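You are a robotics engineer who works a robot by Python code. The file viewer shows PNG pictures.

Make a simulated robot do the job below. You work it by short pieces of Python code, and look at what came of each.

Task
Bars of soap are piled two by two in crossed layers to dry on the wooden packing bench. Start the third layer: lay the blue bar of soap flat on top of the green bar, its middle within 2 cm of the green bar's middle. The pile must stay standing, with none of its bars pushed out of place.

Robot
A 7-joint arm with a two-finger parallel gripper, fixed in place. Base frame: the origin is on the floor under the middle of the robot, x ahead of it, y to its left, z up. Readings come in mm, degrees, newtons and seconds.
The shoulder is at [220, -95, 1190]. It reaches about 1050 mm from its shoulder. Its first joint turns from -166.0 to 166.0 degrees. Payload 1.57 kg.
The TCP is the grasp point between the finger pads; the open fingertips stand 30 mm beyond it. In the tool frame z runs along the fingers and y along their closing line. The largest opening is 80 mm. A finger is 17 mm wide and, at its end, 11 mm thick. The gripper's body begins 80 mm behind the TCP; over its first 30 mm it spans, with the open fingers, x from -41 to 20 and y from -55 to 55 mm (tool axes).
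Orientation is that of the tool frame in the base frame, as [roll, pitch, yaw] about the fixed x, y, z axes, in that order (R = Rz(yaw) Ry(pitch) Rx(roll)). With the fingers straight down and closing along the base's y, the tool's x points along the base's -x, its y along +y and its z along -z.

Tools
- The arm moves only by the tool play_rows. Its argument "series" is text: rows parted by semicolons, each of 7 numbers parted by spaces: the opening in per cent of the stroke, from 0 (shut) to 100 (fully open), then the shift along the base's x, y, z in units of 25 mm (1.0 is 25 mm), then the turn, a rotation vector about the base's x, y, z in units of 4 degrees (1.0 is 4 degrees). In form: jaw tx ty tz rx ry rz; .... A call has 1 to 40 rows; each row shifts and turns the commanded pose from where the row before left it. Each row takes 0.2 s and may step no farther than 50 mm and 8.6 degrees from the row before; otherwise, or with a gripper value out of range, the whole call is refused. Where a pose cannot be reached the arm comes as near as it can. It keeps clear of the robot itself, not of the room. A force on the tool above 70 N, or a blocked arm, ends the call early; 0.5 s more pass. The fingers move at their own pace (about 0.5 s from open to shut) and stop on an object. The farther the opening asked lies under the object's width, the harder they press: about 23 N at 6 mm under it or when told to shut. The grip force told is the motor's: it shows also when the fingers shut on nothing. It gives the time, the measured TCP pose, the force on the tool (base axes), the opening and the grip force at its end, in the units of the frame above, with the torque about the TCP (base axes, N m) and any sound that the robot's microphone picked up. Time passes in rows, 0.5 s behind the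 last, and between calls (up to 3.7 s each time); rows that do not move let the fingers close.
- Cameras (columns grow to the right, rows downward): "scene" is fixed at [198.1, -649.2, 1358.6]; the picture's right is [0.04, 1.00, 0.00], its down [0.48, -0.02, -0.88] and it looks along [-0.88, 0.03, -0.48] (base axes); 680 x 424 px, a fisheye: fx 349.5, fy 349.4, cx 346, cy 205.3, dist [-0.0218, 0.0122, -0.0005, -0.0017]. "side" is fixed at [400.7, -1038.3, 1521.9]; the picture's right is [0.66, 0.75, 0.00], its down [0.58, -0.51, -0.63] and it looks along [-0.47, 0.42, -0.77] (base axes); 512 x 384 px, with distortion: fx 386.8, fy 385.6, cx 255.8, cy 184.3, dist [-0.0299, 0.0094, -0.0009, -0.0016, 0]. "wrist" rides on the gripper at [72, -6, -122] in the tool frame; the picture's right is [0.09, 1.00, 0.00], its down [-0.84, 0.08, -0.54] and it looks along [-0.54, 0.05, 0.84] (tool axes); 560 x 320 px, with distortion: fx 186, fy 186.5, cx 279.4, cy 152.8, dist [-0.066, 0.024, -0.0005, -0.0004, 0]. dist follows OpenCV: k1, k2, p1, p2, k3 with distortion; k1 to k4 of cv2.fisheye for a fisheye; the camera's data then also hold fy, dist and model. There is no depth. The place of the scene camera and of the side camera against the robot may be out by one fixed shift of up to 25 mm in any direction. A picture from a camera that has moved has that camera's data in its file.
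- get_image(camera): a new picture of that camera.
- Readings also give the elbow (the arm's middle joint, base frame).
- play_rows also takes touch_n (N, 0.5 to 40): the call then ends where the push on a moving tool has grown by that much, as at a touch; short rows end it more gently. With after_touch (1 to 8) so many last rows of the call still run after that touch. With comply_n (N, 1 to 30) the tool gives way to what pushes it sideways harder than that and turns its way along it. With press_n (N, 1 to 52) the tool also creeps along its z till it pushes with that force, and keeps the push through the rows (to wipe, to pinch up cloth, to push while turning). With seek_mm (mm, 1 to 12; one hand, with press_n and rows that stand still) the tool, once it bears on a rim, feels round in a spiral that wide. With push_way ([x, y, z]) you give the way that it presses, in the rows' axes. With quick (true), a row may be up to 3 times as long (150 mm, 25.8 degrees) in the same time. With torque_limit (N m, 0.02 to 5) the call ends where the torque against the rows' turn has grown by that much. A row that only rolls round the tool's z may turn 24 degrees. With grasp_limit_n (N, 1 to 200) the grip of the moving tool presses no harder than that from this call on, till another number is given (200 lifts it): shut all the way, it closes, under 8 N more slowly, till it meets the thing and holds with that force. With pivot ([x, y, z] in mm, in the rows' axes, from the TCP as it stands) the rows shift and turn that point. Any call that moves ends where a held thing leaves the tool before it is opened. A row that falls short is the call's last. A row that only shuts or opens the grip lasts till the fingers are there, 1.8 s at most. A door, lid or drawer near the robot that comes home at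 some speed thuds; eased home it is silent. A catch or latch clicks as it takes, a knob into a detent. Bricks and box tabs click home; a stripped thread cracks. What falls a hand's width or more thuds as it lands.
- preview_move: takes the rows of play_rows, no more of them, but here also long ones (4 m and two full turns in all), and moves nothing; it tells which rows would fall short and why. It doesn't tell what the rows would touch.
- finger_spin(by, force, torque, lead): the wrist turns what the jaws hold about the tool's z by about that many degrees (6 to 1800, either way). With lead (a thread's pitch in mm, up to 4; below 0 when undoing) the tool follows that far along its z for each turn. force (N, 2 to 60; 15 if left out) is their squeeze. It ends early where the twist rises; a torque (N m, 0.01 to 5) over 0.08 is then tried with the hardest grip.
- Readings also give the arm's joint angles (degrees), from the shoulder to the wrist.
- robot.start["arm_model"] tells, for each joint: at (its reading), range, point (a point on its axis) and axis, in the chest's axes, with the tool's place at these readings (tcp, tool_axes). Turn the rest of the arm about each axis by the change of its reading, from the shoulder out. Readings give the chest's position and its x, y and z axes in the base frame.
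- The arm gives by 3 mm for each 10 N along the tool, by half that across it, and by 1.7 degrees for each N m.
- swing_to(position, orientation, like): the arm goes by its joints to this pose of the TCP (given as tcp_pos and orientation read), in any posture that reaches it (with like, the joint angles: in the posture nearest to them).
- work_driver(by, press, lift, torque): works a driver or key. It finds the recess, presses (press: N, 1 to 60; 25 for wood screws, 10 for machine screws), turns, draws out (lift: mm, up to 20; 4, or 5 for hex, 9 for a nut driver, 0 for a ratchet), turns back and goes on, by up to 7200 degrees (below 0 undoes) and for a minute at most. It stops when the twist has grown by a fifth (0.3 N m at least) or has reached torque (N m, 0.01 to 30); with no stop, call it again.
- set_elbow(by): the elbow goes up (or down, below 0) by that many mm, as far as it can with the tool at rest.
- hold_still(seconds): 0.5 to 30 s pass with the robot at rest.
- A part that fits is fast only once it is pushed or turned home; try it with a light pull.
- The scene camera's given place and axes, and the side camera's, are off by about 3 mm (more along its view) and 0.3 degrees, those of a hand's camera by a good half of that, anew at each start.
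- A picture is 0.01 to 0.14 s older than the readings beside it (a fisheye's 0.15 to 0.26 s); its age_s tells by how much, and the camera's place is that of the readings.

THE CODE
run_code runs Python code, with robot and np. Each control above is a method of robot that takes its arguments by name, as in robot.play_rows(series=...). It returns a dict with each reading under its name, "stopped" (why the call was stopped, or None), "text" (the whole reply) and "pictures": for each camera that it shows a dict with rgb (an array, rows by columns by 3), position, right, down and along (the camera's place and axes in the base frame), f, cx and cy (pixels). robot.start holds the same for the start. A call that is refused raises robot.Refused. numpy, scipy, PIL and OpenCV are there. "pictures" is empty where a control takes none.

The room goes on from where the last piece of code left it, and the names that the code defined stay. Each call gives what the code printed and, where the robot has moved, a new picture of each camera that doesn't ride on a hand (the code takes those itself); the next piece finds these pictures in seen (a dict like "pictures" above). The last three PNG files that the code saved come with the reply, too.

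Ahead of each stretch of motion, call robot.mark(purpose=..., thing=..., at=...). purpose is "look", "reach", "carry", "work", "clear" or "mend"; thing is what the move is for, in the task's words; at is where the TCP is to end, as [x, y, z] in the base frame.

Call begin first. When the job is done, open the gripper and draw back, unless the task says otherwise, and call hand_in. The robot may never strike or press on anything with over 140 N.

Request:
begin()

```text
The code runs in /workdir/runs/start0.
time_s: 0.0
tcp_pos: [-204.2, -470.8, 1063.9]
orientation: [180.0, 0.0, -179.9]
ft_force: [-0.1, -0.5, 1.1]
ft_torque: [-0.01, 0.0, -0.01]
finger_gap: 79.7
gripper_force: 0.0
joint angles: [139.2, 32.2, 0.8, 103.2, -14.3, 52.0, -151.9]
elbow: [20.2, -269.3, 1535.4]
chest position: [219.5, -1.3, 1190.6]
chest axes: [[1.0, 0.0004, -0.0003], [-0.0004, 1.0, 0.0014], [0.0003, -0.0014, 1.0]]
at 0 s; pictures: scene, side
```

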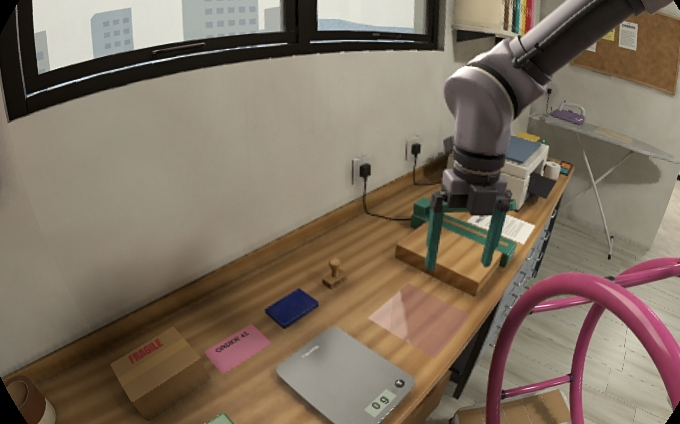

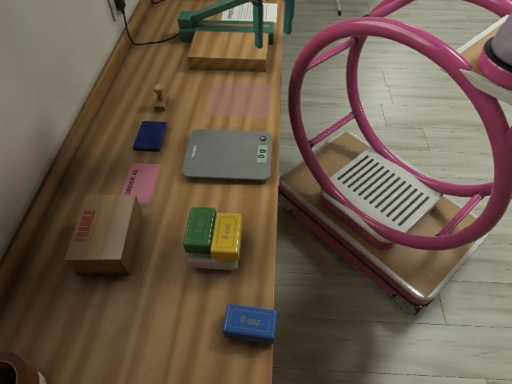

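```python
from PIL import Image
import cv2
print({k:v for k,v in robot.start.items() if k not in('pictures',)})
for k,p in robot.start['pictures'].items():
    print(k,{a:b for a,b in p.items() if a!='rgb'})
s=robot.get_image(camera='side')['pictures']['side']
Image.fromarray(s['rgb']).crop((160,180,320,370)).resize((960,1140),Image.LANCZOS).save('a.png')
w=robot.get_image(camera='wrist')['pictures']['wrist']
print({a:b for a,b in w.items() if a!='rgb'})
Image.fromarray(w['rgb']).resize((1120,640),Image.LANCZOS).save('b.png')
```

```text
{'stopped': None, 'text': 'time_s: 0.0\ntcp_pos: [-204.2, -470.8, 1063.9]\norientation: [180.0, 0.0, -179.9]\nft_force: [-0.1, -0.5, 1.1]\nft_torque: [-0.01, 0.0, -0.01]\nfinger_gap: 79.7\ngripper_force: 0.0\njoint angles: [139.2, 32.2, 0.8, 103.2, -14.3, 52.0, -151.9]\nelbow: [20.2, -269.3, 1535.4]\nchest position: [219.5, -1.3, 1190.6]\nchest axes: [[1.0, 0.0004, -0.0003], [-0.0004, 1.0, 0.0014], [0.0003, -0.0014, 1.0]]', 'time_s': 0.0, 'tcp_pos': [-204.2, -470.8, 1063.9], 'orientation': [180.0, 0.0, -179.9], 'ft_force': [-0.1, -0.5, 1.1], 'ft_torque': [-0.01, 0.0, -0.01], 'finger_gap': 79.7, 'gripper_force': 0.0, 'joint angles': [139.2, 32.2, 0.8, 103.2, -14.3, 52.0, -151.9], 'elbow': [20.2, -269.3, 1535.4], 'chest position': [219.5, -1.3, 1190.6], 'chest axes': [[1.0, 0.0004, -0.0003], [-0.0004, 1.0, 0.0014], [0.0003, -0.0014, 1.0]], 'arm_model': {'at': [139.18, 32.16, 0.76, 103.2, -14.28, 52.01, -151.88], 'range': [[-164.0, 164.0], [-84.0, 118.0], [-147.0, 147.0], [2.0, 147.0], [-164.0, 164.0], [-164.0, 164.0], [-172.0, 172.0]], 'point': [[-0.3, -93.6, -149.3], [-0.3, -93.4, 0.7], [-52.9, -138.6, 111.1], [-201.1, -267.0, 347.2], [-287.4, -343.9, 288.0], [-424.5, -467.0, 101.7], [-424.5, -467.1, 31.7]], 'axis': [[0.0003, -0.0014, -1.0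], [0.6536, -0.7568, 0.0012], [-0.4031, -0.3468, 0.8469], [0.6621, -0.7494, 0.0083], [-0.523, -0.47, -0.711], [0.4086, -0.7643, -0.4988], [0.0002, -0.0017, -1.0]], 'slides': [False, False, False, False, False, False, False], 'tcp': [-424.4, -467.4, -123.3], 'tool_axes': [[-1.0, -0.0005, -0.0002], [-0.0005, 1.0, -0.0017], [0.0002, -0.0017, -1.0]]}}
scene {'position': array([ 198.1, -649.2, 1358.6]), 'right': array([0.0361, 0.9993, 0.    ]), 'down': array([ 0.4768, -0.0172, -0.8788]), 'along': array([-0.8783,  0.0318, -0.4771]), 'f': 349.5, 'cx': 346.0, 'cy': 205.3, 'fy': 349.4, 'dist': array([-0.0218,  0.0122, -0.0005, -0.0017]), 'model': 'fisheye', 'age_s': 0.186}
wrist {'position': array([-274.8, -476.9, 1187.3]), 'right': array([-9.230e-02,  9.958e-01, -5.000e-04]), 'down': array([0.8363, 0.0779, 0.5427]), 'along': array([ 0.5403,  0.0497, -0.8399]), 'f': 186.0, 'cx': 279.4, 'cy': 152.8, 'fy': 186.5, 'dist': array([-0.066 ,  0.024 , -0.0005, -0.0004,  0.    ]), 'model': 'radial', 'age_s': 0.138}
side {'position': array([  400.7, -1038.3,  1521.9]), 'right': array([0.6616, 0.7499, 0.    ]), 'down': array([ 0.5811, -0.5127, -0.6321]), 'along': array([-0.474 ,  0.4182, -0.7749]), 'f': 386.8, 'cx': 255.8, 'cy': 184.3, 'fy': 385.6, 'dist': array([-0.0299,  0.0094, -0.0009, -0.0016,  0.    ]), 'model': 'radial', 'age_s': 0.131}
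{'position': array([-274.8, -476.9, 1187.3]), 'right': array([-9.230e-02,  9.958e-01, -5.000e-04]), 'down': array([0.8363, 0.0779, 0.5427]), 'along': array([ 0.5403,  0.0497, -0.8399]), 'f': 186.0, 'cx': 279.4, 'cy': 152.8, 'fy': 186.5, 'dist': array([-0.066 ,  0.024 , -0.0005, -0.0004,  0.    ]), 'model': 'radial', 'age_s': 0.138}
at 0 s; pictures: a.png, b.png
```

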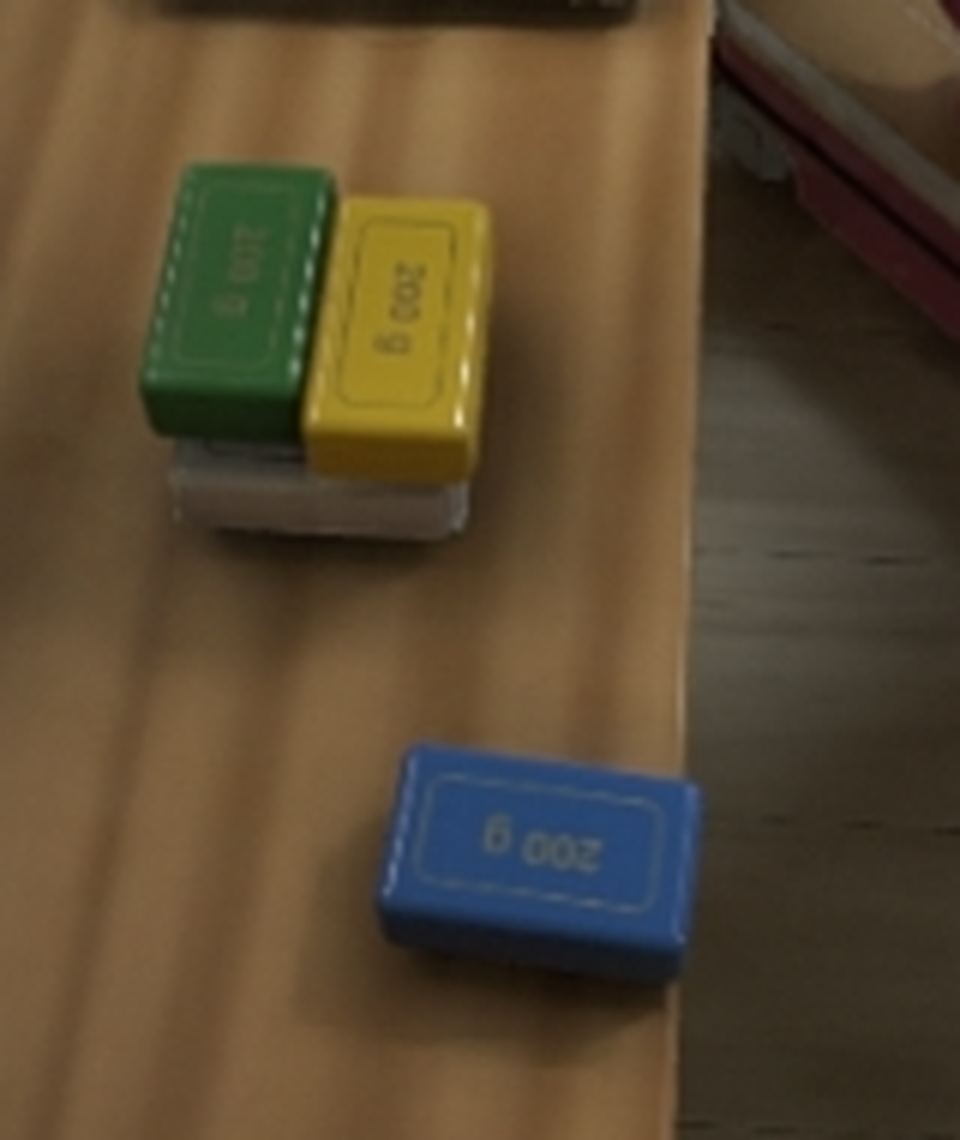

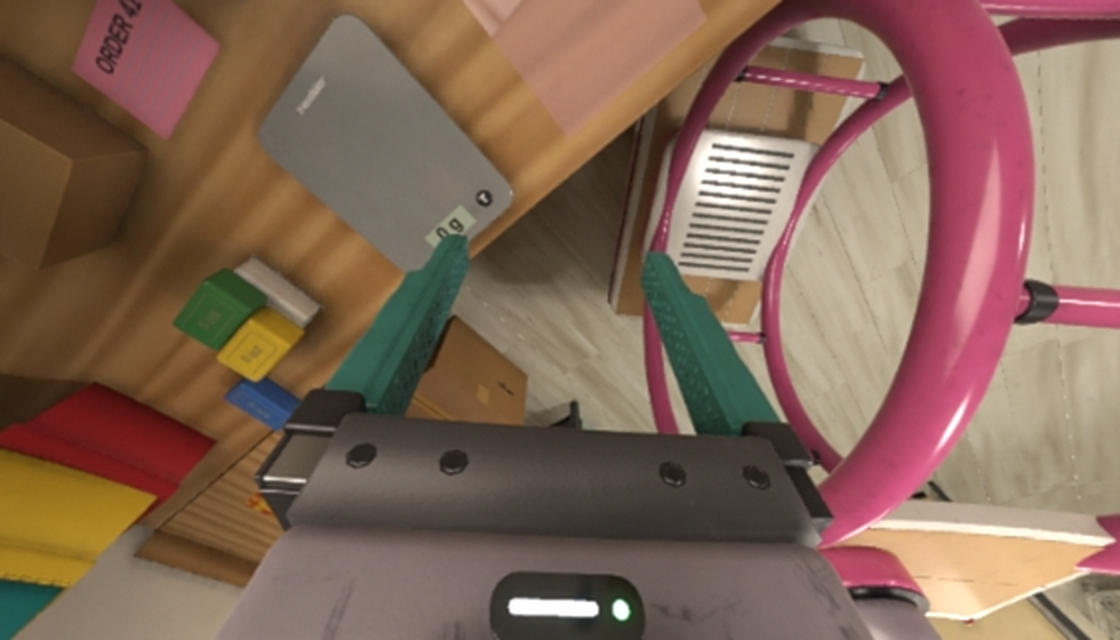

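```python
def K(p): return np.array([[p['f'],0,p['cx']],[0,p['fy'],p['cy']],[0,0,1.]])
def Rc(p):
    M=np.array([p['right'],p['down'],p['along']],float)
    u,_,vt=np.linalg.svd(M); return u@vt
def ray(p,uv):
    a=np.array(uv,float).reshape(1,1,2)
    if p['model']=='fisheye': n=cv2.fisheye.undistortPoints(a,K(p),np.array(p['dist'],float)).ravel()
    else: n=cv2.undistortPointsIter(a,K(p),np.array(p['dist'],float),None,None,(3,100,1e-9)).ravel()
    d=Rc(p).T@np.array([n[0],n[1],1]); return np.array(p['position'],float),d/np.linalg.norm(d)
def proj(p,X):
    X=np.atleast_2d(np.array(X,float)); c=((X-p['position'])@Rc(p).T).reshape(-1,1,3)
    if p['model']=='fisheye': uv,_=cv2.fisheye.projectPoints(c,np.zeros(3),np.zeros(3),K(p),np.array(p['dist'],float))
    else: uv,_=cv2.projectPoints(c,np.zeros(3),np.zeros(3),K(p),np.array(p['dist'],float))
    return uv.reshape(-1,2)
def onz(p,uv,z):
    o,d=ray(p,uv); return o+d*(z-o[2])/d[2]
def tri(obs):
    A=np.zeros((3,3));b=np.zeros(3);rs=[ray(p,uv) for p,uv in obs]
    for o,d in rs:
        M=np.eye(3)-np.outer(d,d);A+=M;b+=M@o
    X=np.linalg.solve(A,b)
    return X.round(1),[round(float(np.linalg.norm(np.cross(X-o,d))),1) for o,d in rs]
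from PIL import ImageDraw
def crop(p,box,sc,name,grid=10,pts=None,gain=1):
    im=Image.fromarray(np.clip(p['rgb']*float(gain),0,255).astype('uint8')).crop(box).resize(((box[2]-box[0])*sc,(box[3]-box[1])*sc),Image.BICUBIC)
    d=ImageDraw.Draw(im)
    if grid:
        for x in range((box[0]//grid+1)*grid,box[2],grid):
            X=(x-box[0]+.5)*sc; d.line([X,0,X,8],fill='white'); d.text((X+2,8),str(x),fill='white')
        for y in range((box[1]//grid+1)*grid,box[3],grid):
            Y=(y-box[1]+.5)*sc; d.line([0,Y,8,Y],fill='white'); d.text((10,Y-5),str(y),fill='white')
    if pts is not None:
        for u,v in pts:
            X=(u-box[0]+.5)*sc;Y=(v-box[1]+.5)*sc; d.ellipse([X-2,Y-2,X+2,Y+2],fill='red')
    im.save(name)
def avg(cam,n=6):
    ps=[robot.get_image(camera=cam)['pictures'][cam] for i in range(n)]
    p=dict(ps[-1]); p['rgb']=np.mean([q['rgb'].astype(float) for q in ps],0).round().astype('uint8'); return p
S0=avg('side');C0=avg('scene');W0=avg('wrist')
crop(S0,(110,70,290,220),6,'a.png');crop(C0,(190,240,480,424),4,'b.png',20);crop(W0,(20,0,360,230),4,'c.png',20)
```

```text
at 0 s; pictures: a.png, b.png, c.png
```

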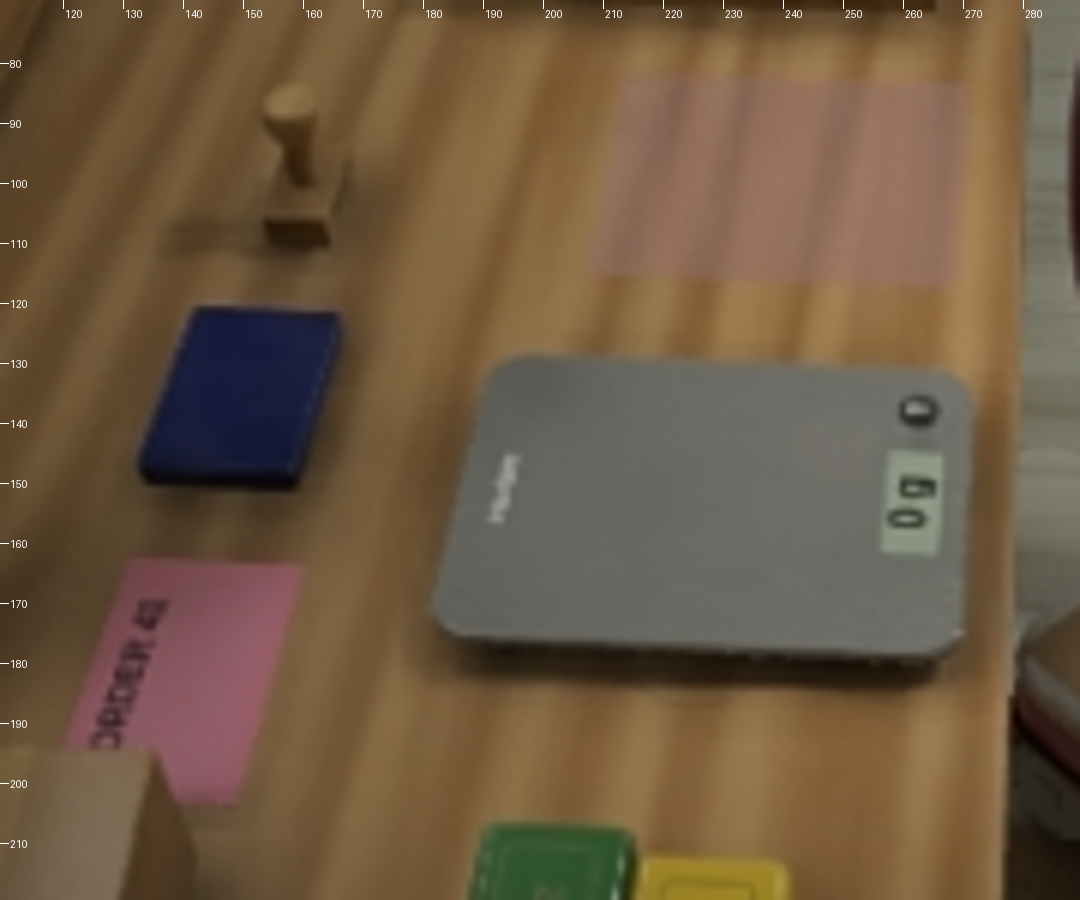

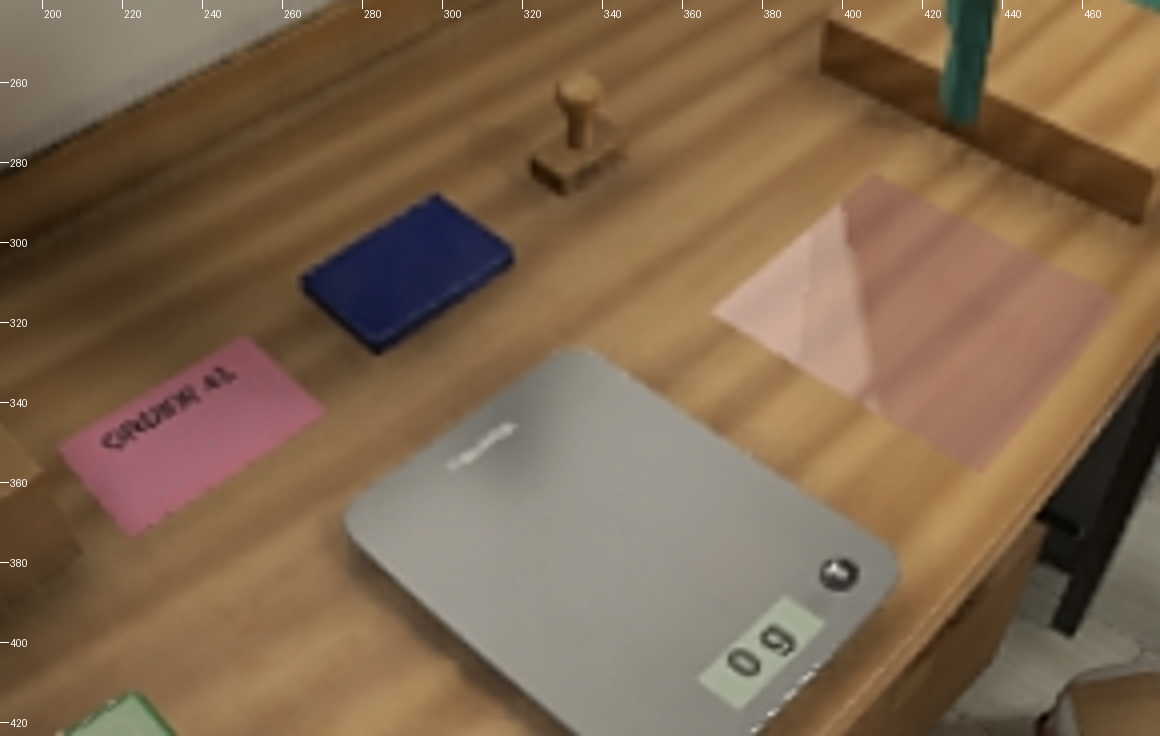

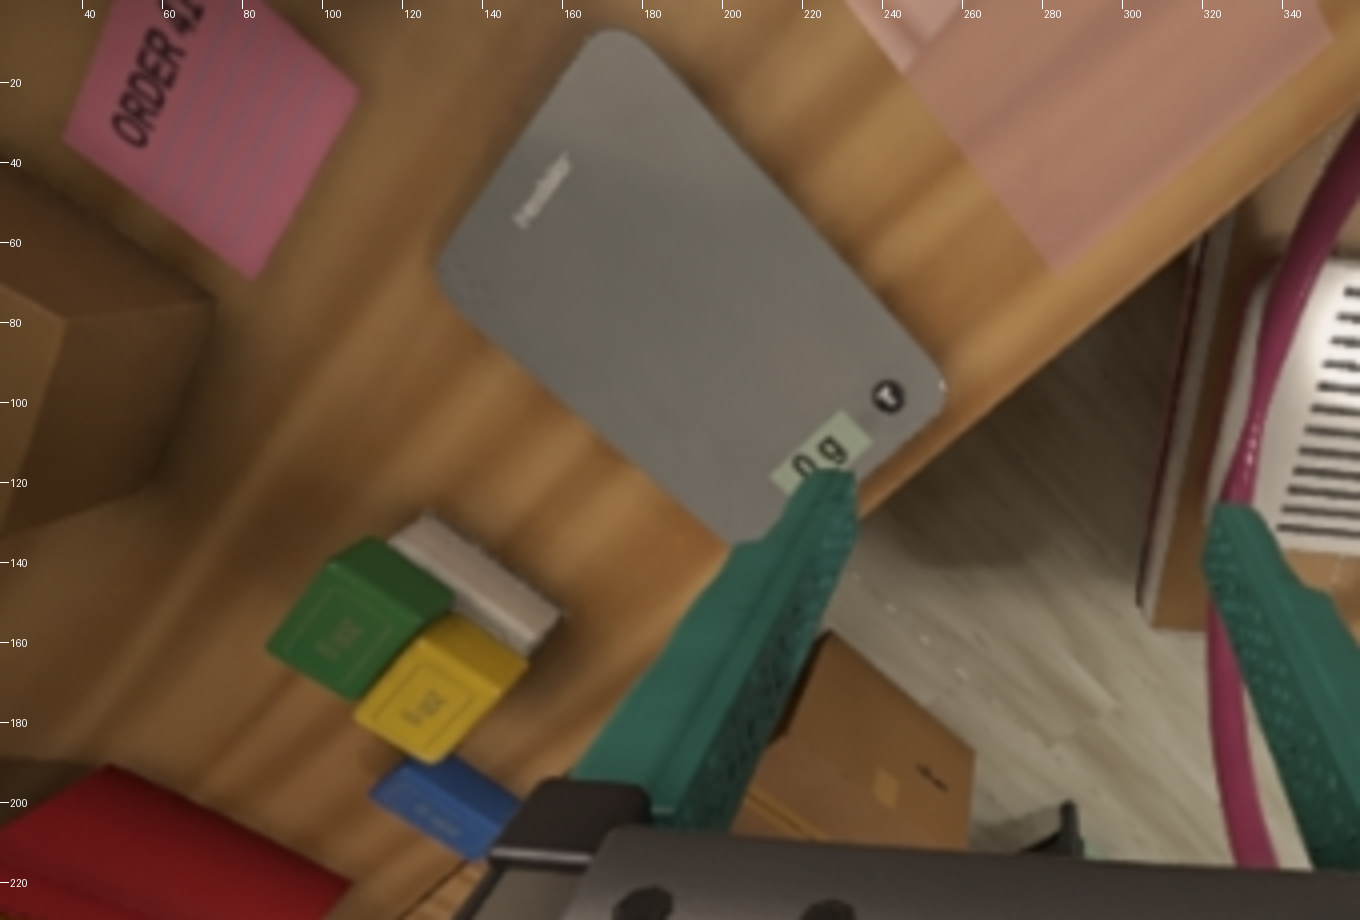

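```python
def cv(box,sc): return lambda X,Y:(box[0]+X/sc-.5,box[1]+Y/sc-.5)
s_=cv((110,70),6);c_=cv((190,240),4);w_=cv((20,0),4)
pts={'cFR':(s_(304,567),c_(327,410),w_(361,93)),
'cNR':(s_(238,804),c_(132,538),w_(254,281)),
'cFL':(s_(129,558),c_(246,335),None),
'cNL':(None,c_(58,450),w_(62,137)),
'pNR':(s_(958,287),c_(980,474),w_(1059,276)),
'pFR':(s_(969,87),c_(1120,299),w_(1334,40)),
'pNL':(s_(588,276),c_(711,313),None),
'pFL':(s_(627,77),c_(876,174),None),
'btn':(s_(918,411),c_(839,574),w_(888,397)),
'dFL':(s_(888,450),c_(786,596),w_(842,410)),
'dFR':(s_(944,454),c_(825,623),w_(873,441)),
'dNL':(s_(881,551),c_(698,679),w_(770,476)),
'dNR':(s_(938,554),c_(738,710),None),
'logo':(s_(504,489),c_(482,446),w_(542,191))}
cams=[S0,C0,W0]
for k,v in pts.items():
    out=[]
    for pr in((0,1),(0,2),(1,2)):
        if all(v[i] is not None for i in pr): out.append((pr,tri([(cams[i],v[i]) for i in pr])))
    print(k,out)
crop(S0,(235,0,315,70),12,'a.png');crop(C0,(410,160,530,290),8,'b.png',10)
tcp=np.array(robot.start['tcp_pos'])
tips=[tcp+[0,s*45,-30] for s in(-1,1)]
print(proj(S0,tips),proj(C0,tips),proj(W0,tips))
crop(W0,(75,120,175,225),10,'c.png',10,gain=1.3)
```

```text
cFR [((0, 1), (array([-253.4, -784.8,  798.2]), [1.5, 1.5])), ((0, 2), (array([-265.7, -782.9,  787.3]), [4.2, 4.2])), ((1, 2), (array([-268.3, -789.4,  782.9]), [0.6, 0.6]))]
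cNR [((0, 1), (array([-165.4, -871.6,  797.4]), [1.9, 1.9])), ((0, 2), (array([-178.2, -871.4,  785.2]), [5.5, 5.5])), ((1, 2), (array([-179.9, -880.3,  780.1]), [1.2, 1.2]))]
cFL [((0, 1), (array([-307.9, -837. ,  795.9]), [0.6, 0.6]))]
cNL [((1, 2), (array([-233.8, -934.5,  778.6]), [1.5, 1.5]))]
pNR [((0, 1), (array([-194.8, -463.3,  804.8]), [0.2, 0.2])), ((0, 2), (array([-212.9, -456.1,  787.4]), [7.6, 7.6])), ((1, 2), (array([-215.1, -458. ,  777.9]), [3.9, 3.9]))]
pFR [((0, 1), (array([-300.6, -358.3,  808.3]), [0.4, 0.4])), ((0, 2), (array([-322.3, -346.6,  788.7]), [7.1, 7.1])), ((1, 2), (array([-326.8, -346.7,  780. ]), [3.1, 3.1]))]
pNL [((0, 1), (array([-319.9, -584.6,  800.2]), [0.6, 0.6]))]
pFL [((0, 1), (array([-434.6, -473.4,  796. ]), [0.2, 0.2]))]
btn [((0, 1), (array([-134.5, -543.3,  819.7]), [0.4, 0.4])), ((0, 2), (array([-149.4, -539.2,  805.3]), [7.4, 7.4])), ((1, 2), (array([-150.3, -542.5,  797.4]), [3.9, 3.9]))]
dFL [((0, 1), (array([-126.1, -567.8,  818. ]), [0.1, 0.1])), ((0, 2), (array([-140.5, -564. ,  804.4]), [6.8, 6.8])), ((1, 2), (array([-140.9, -567.8,  796.2]), [3.6, 3.6]))]
dFR [((0, 1), (array([-108.2, -552.7,  819.9]), [1.0, 1.0])), ((0, 2), (array([-123.7, -547.6,  803.1]), [7.8, 7.8])), ((1, 2), (array([-124.7, -551.8,  795.4]), [3.6, 3.6]))]
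dNL [((0, 1), (array([ -85.1, -608.8,  817.8]), [0.8, 0.8])), ((0, 2), (array([ -98.9, -605.7,  803.2]), [7.4, 7.4])), ((1, 2), (array([ -99.3, -610.5,  795.8]), [3.5, 3.5]))]
dNR [((0, 1), (array([ -67.4, -593.6,  819.7]), [1.1, 1.1]))]
logo [((0, 1), (array([-219.3, -702.9,  815. ]), [0.8, 0.8])), ((0, 2), (array([-233.6, -700.2,  803.5]), [5.4, 5.4])), ((1, 2), (array([-235.8, -706.5,  796.9]), [2.0, 2.0]))]
[[252.06195225  48.93887249]
 [280.42939633  35.34620079]] [[424.67079355 265.724031  ]
 [478.8645563  262.38605016]] [[228.79903775 122.21483086]
 [327.88583949 130.66755315]]
at 0 s; pictures: a.png, b.png, c.png
```

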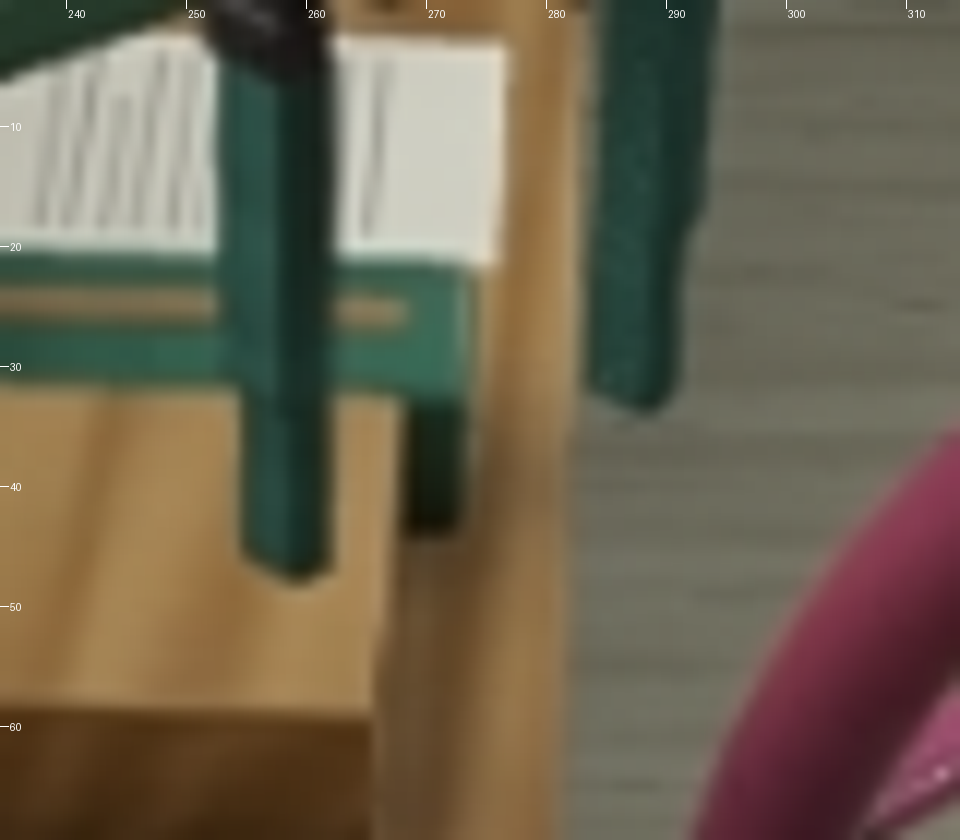

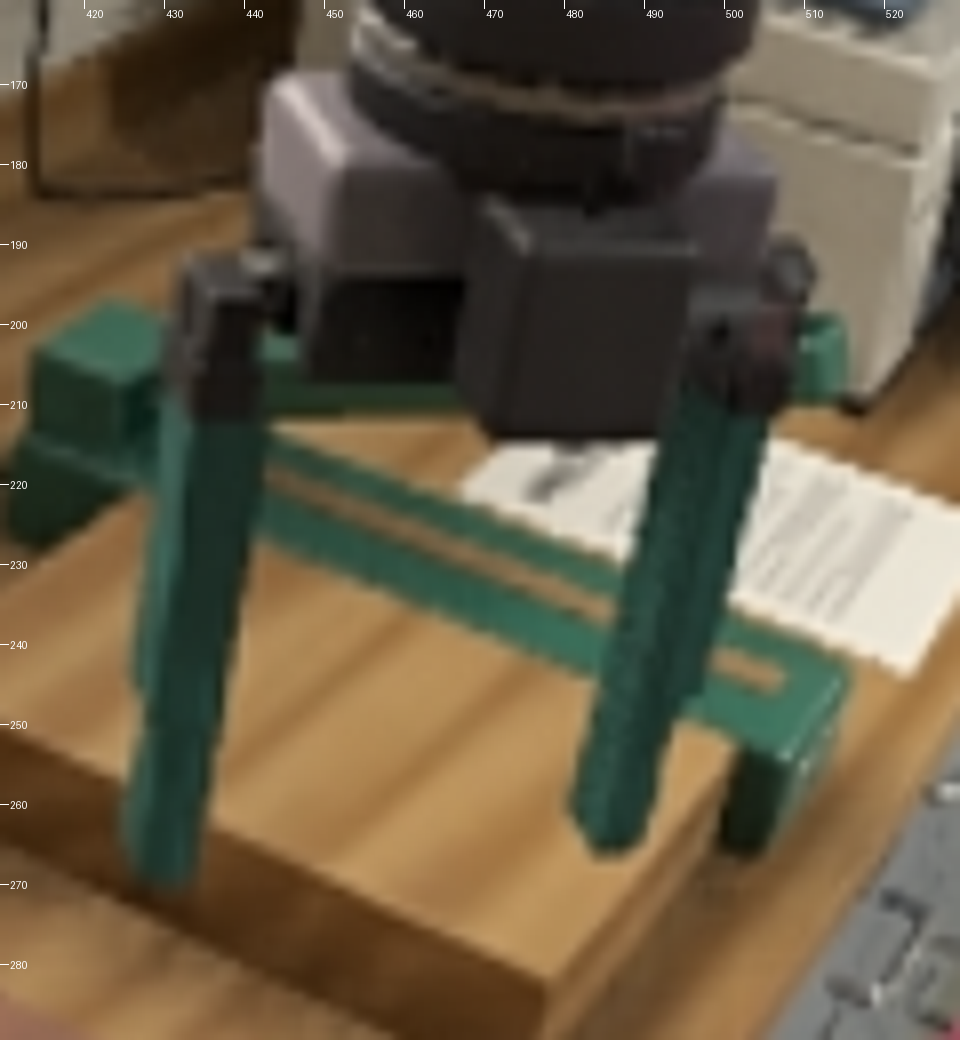

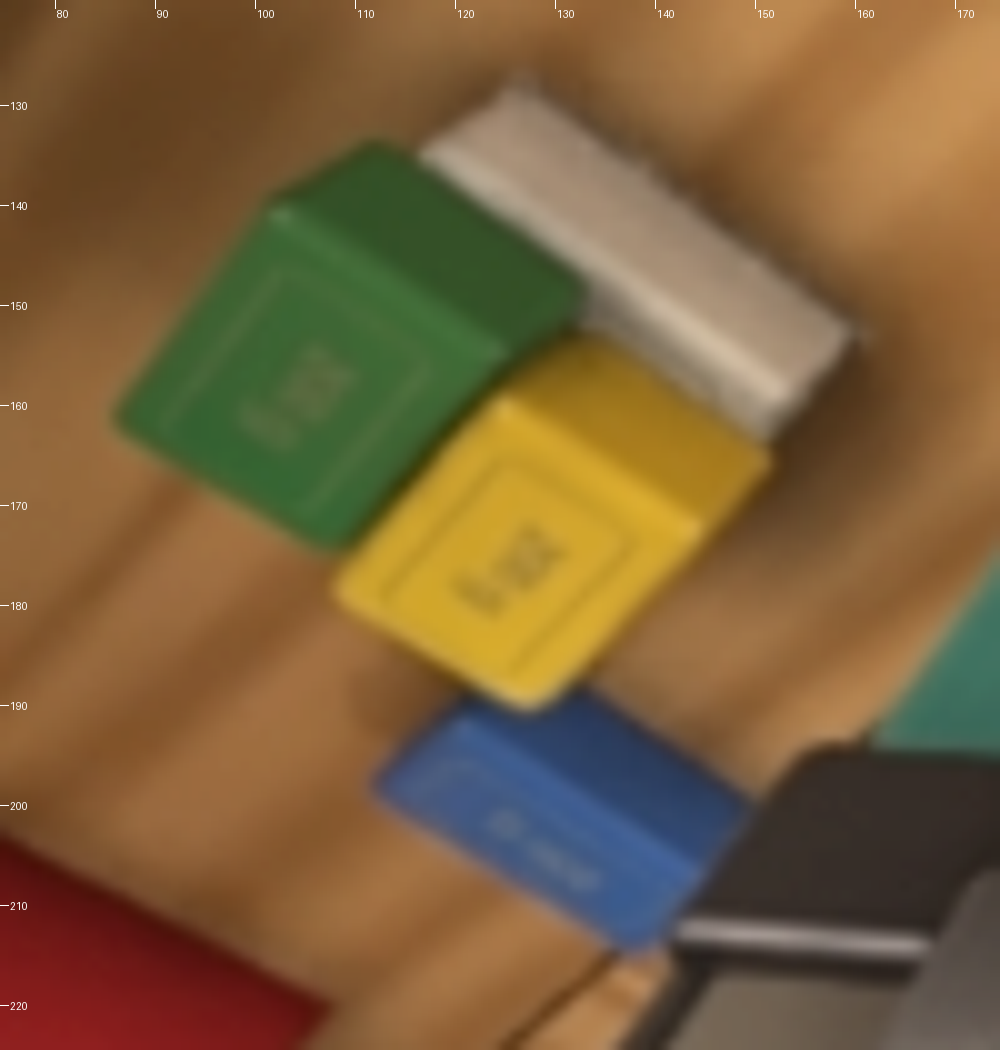

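```python
from scipy.optimize import least_squares
from scipy.spatial.transform import Rotation as Rot
def adj(p,dp,dr):
    q=dict(p); R=Rot.from_rotvec(np.radians(dr)).as_matrix()
    q['position']=np.array(p['position'])+dp
    for k in('right','down','along'): q[k]=R@np.array(p[k])
    return q
s2=cv((160,180),6); w2=cv((75,120),10)
pts['gT']=(s2(241,273),None,w2(297,398))
pts['yT']=(s2(399,310),None,w2(510,568))
pts['bT']=(s2(541,843),None,w2(541,850))
names=list(pts)
X0=np.array([tri([(cams[i],v[i]) for i in range(3) if v[i] is not None])[0] for v in pts.values()])
tipobs=[[(258.3,46.2),(287.2,31.8)],[(429.5,268.3),(485.5,263.5)]]
def mk(x): return [adj(S0,x[0:3]+x[3:6],x[6:9]),adj(C0,x[0:3]+x[9:12],x[12:15]),adj(W0,x[15:18],x[18:21])]
def res(x):
    cs=mk(x);X=x[22:].reshape(-1,3);r=[]
    for j,k in enumerate(names):
        for i in range(3):
            if pts[k][i] is not None: r+=list((proj(cs[i],X[j])[0]-pts[k][i])/0.5)
        if k[0] in'cp': r.append((X[j,2]-x[21])/0.5)
    for i in range(2): r+=list(((proj(cs[i],tips)-tipobs[i])/1.2).ravel())
    r+=list(x[0:3]/15)+list(x[3:6]/3)+list(x[6:9]/.3)+list(x[9:12]/3)+list(x[12:15]/.3)+list(x[15:18]/1.7)+list(x[18:21]/.25)
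    return np.array(r)
sol=least_squares(res,np.r_[np.zeros(21),785,X0.ravel()])
np.set_printoptions(suppress=True,precision=2)
print(sol.x[:22],sol.cost, np.sqrt(np.diag(np.linalg.inv(sol.jac.T@sol.jac)))[:22])
for k,X in zip(names,sol.x[22:].reshape(-1,3)):print(k,X)
Sc,Cc,Wc=mk(sol.x);xs=sol.x.copy()
crop(S0,(175,200,255,280),13,'a.png',gain=1.4);crop(S0,(212,292,292,357),13,'b.png',gain=1.4)
```

```text
[-13.99  -5.72  -8.22  -1.27  -1.08  -2.08  -0.11   0.07  -0.15   0.71
   0.85   1.75   0.19  -0.14   0.09  -0.51  -0.26   0.17  -0.02   0.09
   0.13 784.13] 9.40968662280827 [4.74 4.07 4.13 2.57 2.71 2.62 0.17 0.2  0.17 2.52 2.67 2.58 0.18 0.23
 0.19 1.56 1.31 1.45 0.19 0.22 0.17 3.15]
cFR [-269.64 -789.72  784.3 ]
cNR [-181.74 -877.74  784.22]
cFL [-324.03 -842.63  784.1 ]
cNL [-234.89 -930.84  784.07]
pNR [-217.88 -462.11  784.01]
pFR [-328.53 -352.03  784.14]
pNL [-340.25 -587.47  784.14]
pFL [-451.59 -476.79  784.09]
btn [-153.99 -545.11  801.96]
dFL [-144.77 -570.06  800.99]
dFR [-128.56 -554.03  800.38]
dNL [-103.43 -611.89  800.84]
dNR [ -85.68 -596.28  802.44]
logo [-237.56 -707.28  800.06]
gT [  -9.57 -847.38  858.55]
yT [  36.9  -816.65  858.07]
bT [ 190.74 -889.76  817.38]
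at 0 s; pictures: a.png, b.png
```

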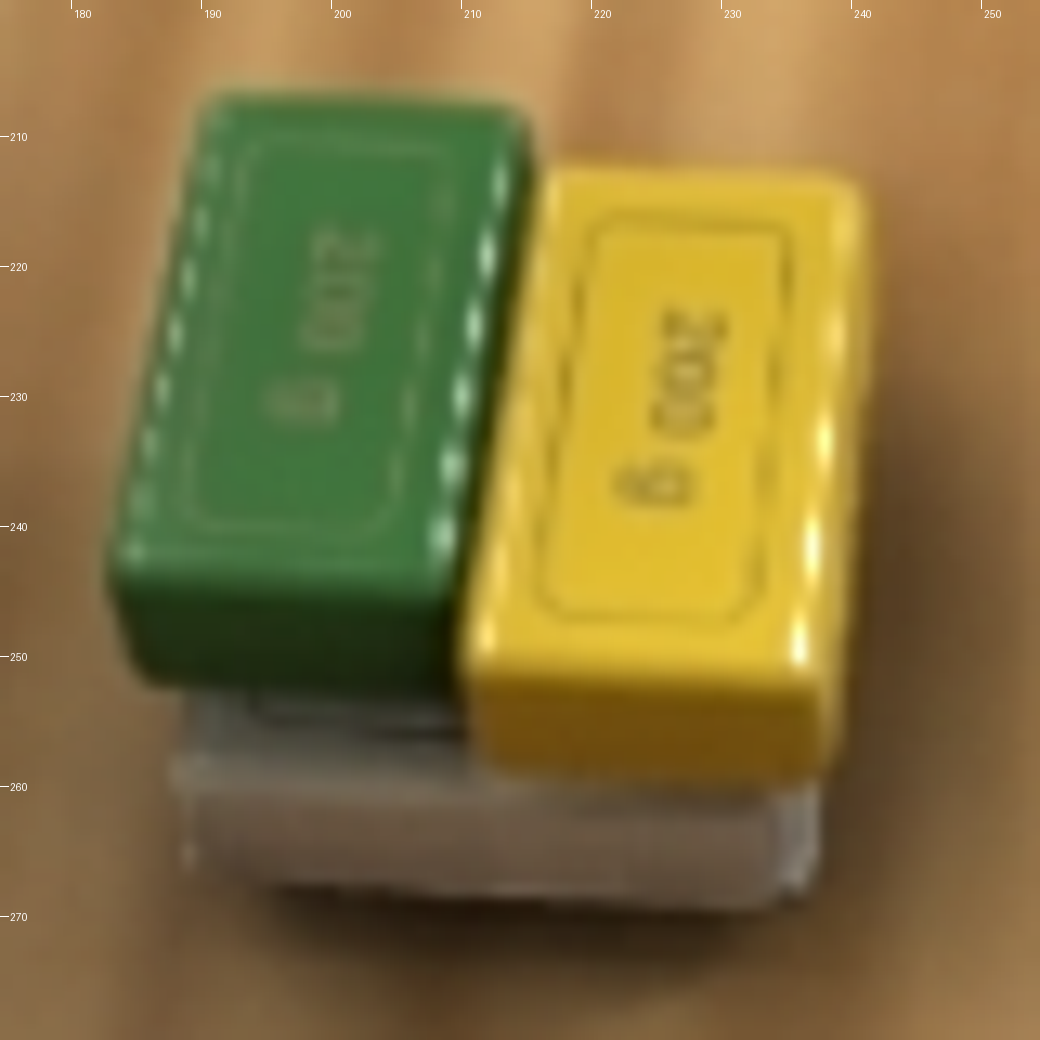

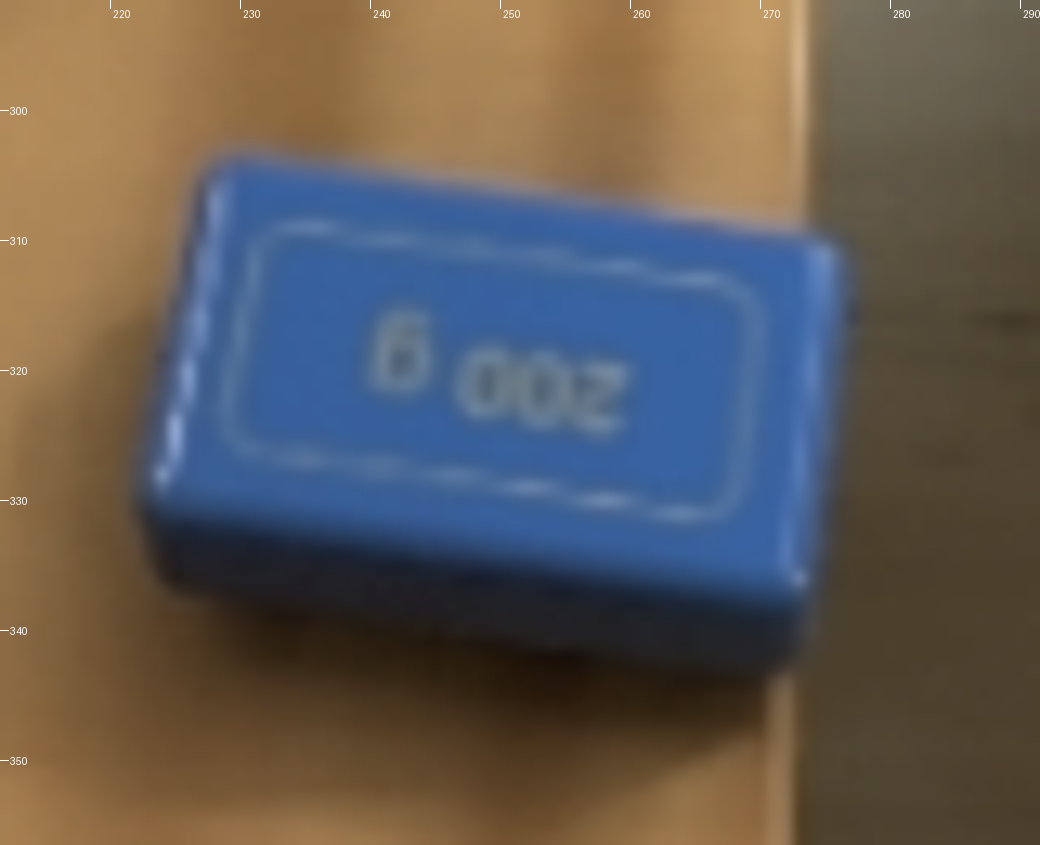

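```python
a_=cv((175,200),13);b_=cv((212,292),13)
def rect(p,uvs,z):
    P=np.array([onz(p,u,z) for u in uvs]); e=np.roll(P,-1,0)-P
    print('ctr',P.mean(0),'len',np.linalg.norm(e,axis=1),'ang',np.degrees(np.arctan2(e[:,1],e[:,0]))); return P
G=rect(Sc,[a_(200,88),a_(533,102),a_(455,592),a_(102,575)],856)
Y=rect(Sc,[a_(540,162),a_(866,177),a_(822,690),a_(462,672)],856)
B=rect(Sc,[b_(207,148),b_(850,237),b_(810,602),b_(136,508)],819)
rect(Sc,[b_(258,218),b_(762,284),b_(733,523),b_(222,450)],819)
rect(Sc,[a_(250,138),a_(452,149),a_(388,540),a_(178,524)],856)
print(G,Y,B)
print('white',onz(Sc,a_(170,783),820),onz(Sc,a_(822,808),820),onz(Sc,a_(185,880),786),onz(Sc,a_(815,912),786))
print('edge',[onz(Sc,u,784) for u in[(281,60),(277,200),(273.5,300),(272,380)]])
for k,u in dict(boxtop1=(135,195),boxtop2=(122,260),boxb=(130,274),boxb2=(142,212)).items(): print(k,onz(Sc,u,784),onz(Sc,u,860))
```

```text
ctr [ -11.57 -846.86  856.  ] len [53.85 90.48 53.16 90.35] ang [  45.41  -45.21 -134.72  135.23]
ctr [  36.59 -816.11  856.  ] len [51.98 92.25 53.3  92.25] ang [  45.14  -44.22 -134.86  134.97]
ctr [ 191.73 -889.36  819.  ] len [92.13 51.11 92.36 51.6 ] ang [  40.18  -49.48 -139.51  130.27]
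ctr [ 190.83 -889.8   819.  ] len [71.61 33.59 70.64 33.05] ang [  40.68  -49.55 -139.77  132.12]
ctr [ -11.93 -847.74  856.  ] len [32.5  72.2  32.03 71.56] ang [  44.58  -44.9  -136.58  135.49]
[[ -62.44 -834.08  856.  ]
 [ -24.64 -795.73  856.  ]
 [  39.11 -859.94  856.  ]
 [   1.7  -897.71  856.  ]] [[ -14.57 -802.13  856.  ]
 [  22.09 -765.29  856.  ]
 [  88.21 -829.63  856.  ]
 [  50.62 -867.41  856.  ]] [[ 139.9  -899.53  819.  ]
 [ 210.28 -840.09  819.  ]
 [ 243.49 -878.93  819.  ]
 [ 173.24 -938.9   819.  ]]
white [  17.93 -902.92  820.  ] [  87.57 -830.9   820.  ] [  15.6  -904.17  786.  ] [  86.26 -832.95  786.  ]
edge [array([-401.13, -238.11,  784.  ]), array([   9.53, -647.32,  784.  ]), array([ 182.8, -821.2,  784. ]), array([ 286.71, -922.  ,  784.  ])]
boxtop1 [-225.63 -889.35  784.  ] [-161.8  -905.62  860.  ]
boxtop2 [ -92.01 -999.23  784.  ] [  -42.14 -1004.02   860.  ]
boxb [  -52.54 -1003.     784.  ] [   -6.79 -1007.4    860.  ]
boxb2 [-171.44 -902.82  784.  ] [-113.27 -917.68  860.  ]
at 0 s; pictures: none, as the robot has not moved
```

```python
def Rof(o): return Rot.from_euler('xyz',o,degrees=True)
cmdP=np.array(robot.start['tcp_pos'],float);cmdR=Rof(robot.start['orientation'])
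def rows(poses,P=None,R=None):
    P=cmdP.copy() if P is None else P; R=cmdR if R is None else R; out=[]
    for j,p,r in poses:
        d=(np.array(p)-P)/25; w=np.degrees((r*R.inv()).as_rotvec())/4
        out.append(' '.join(f'{v:.4f}' for v in [j,*d,*w])); P=np.array(p,float);R=r
    return '; '.join(out)
Rg=Rof([180,0,180+40.4]);Rp=Rof([180,0,180+45])
print(Rg.as_matrix())
r=robot.preview_move(series=rows([(100,[191,-889.6,910],Rg),(100,[191,-889.6,821],Rg),(50,[191,-889.6,930],Rg),(50,[-9,-844,930],Rp),(50,[-9,-844,892],Rp),(100,[-9,-844,1020],Rp)]))
print(r['text'])
```

```text
[[-0.76 -0.65 -0.  ]
 [-0.65  0.76  0.  ]
 [-0.    0.   -1.  ]]
every row is in reach
at 0 s; pictures: scene, side
```

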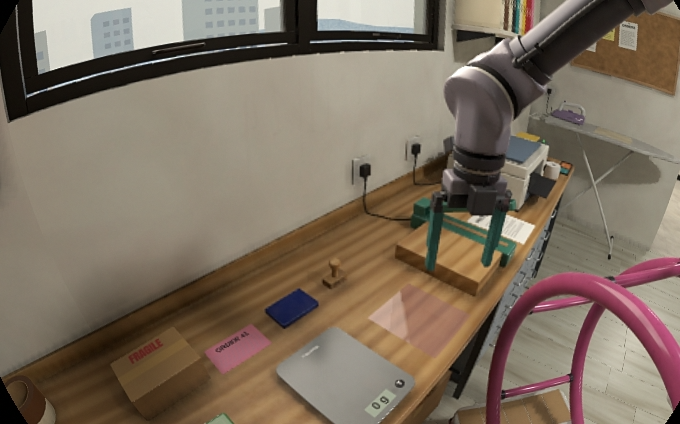

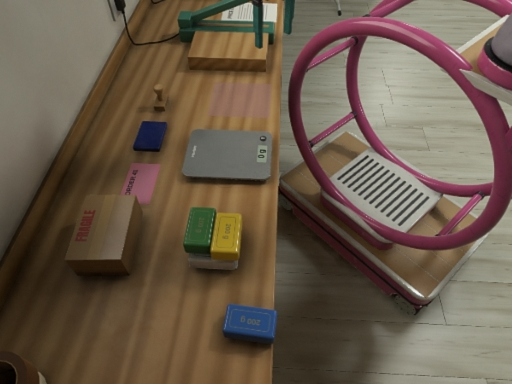

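```python
from math import comb
def curve(ctrl,R1,jaw,n,P0=None,R0=None):
    P0=cmdP if P0 is None else P0; R0=cmdR if R0 is None else R0
    C=np.array([P0]+list(ctrl),float);m=len(C)-1
    t=np.linspace(0,1,400);Pp=sum(comb(m,i)*np.outer(t**i*(1-t)**(m-i),C[i]) for i in range(m+1))
    L=np.r_[0,np.cumsum(np.linalg.norm(np.diff(Pp,axis=0),axis=1))];w=(R1*R0.inv()).as_rotvec();out=[]
    for k in range(1,n+1):
        s=.5-.5*np.cos(np.pi*k/n)
        out.append((jaw,np.array([np.interp(s*L[-1],L,Pp[:,i]) for i in range(3)]),Rot.from_rotvec(w*s)*R0))
    return out
def play(poses,**kw):
    global cmdP,cmdR
    r=robot.play_rows(series=rows(poses),**kw)
    cmdP=np.array(poses[-1][1],float);cmdR=poses[-1][2]
    print(r['text']);return r
ps=curve([[60,-751,1064],[191,-889.6,1020],[191,-889.6,890]],Rg,100,23)
print(robot.preview_move(series=rows(ps))['text'])
robot.mark(purpose='reach',thing='blue bar of soap',at=[191,-889.6,821])
r=play(ps)
W1=avg('wrist');S1=avg('side')
crop(W1,(0,0,560,320),2,'a.png',40,pts=proj(W1,np.r_[B,G,Y]))
```

```text
every row is in reach
time_s: 5.8
tcp_pos: [191.8, -887.6, 889.0]
orientation: [179.8, -0.1, -139.6]
ft_force: [-0.2, 0.1, -0.9]
ft_torque: [-0.02, 0.01, -0.01]
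finger_gap: 79.7
gripper_force: 0.0
joint angles: [94.8, 75.6, 8.0, 42.0, -29.5, 73.8, -149.7]
elbow: [188.7, -524.5, 1260.0]
joints allow a turn about the tool's z of: [350.0, -30.0]
chest position: [221.1, -1.8, 1188.5]
chest axes: [[1.0, 0.0, -0.0006], [0.0, 1.0, 0.0023], [0.0006, -0.0023, 1.0]]
at 6 s; pictures: scene, side, a.png
```

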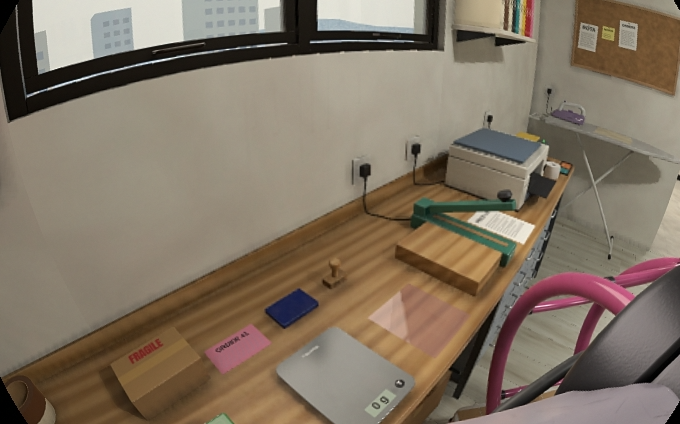

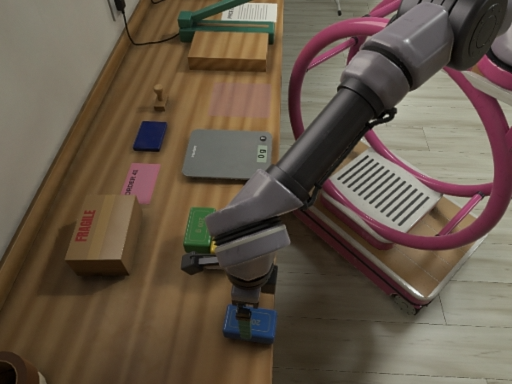

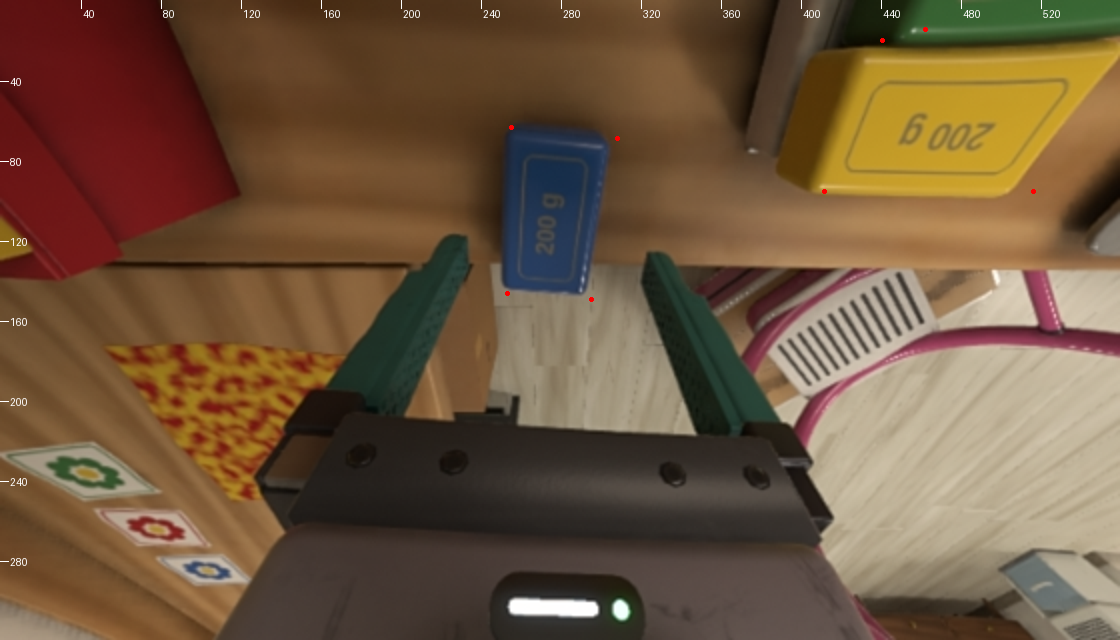

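```python
crop(W1,(220,50,340,160),9,'a.png',gain=1.6);crop(W1,(365,0,560,110),6,'b.png',gain=1.2);crop(S1,(170,230,300,355),8,'c.png',gain=1.5,pts=proj(Sc,[np.array(r['tcp_pos'])+Rg.apply([0,s*45.3,30]) for s in(-1,1)]))
```

```text
at 6 s; pictures: a.png, b.png, c.png
```

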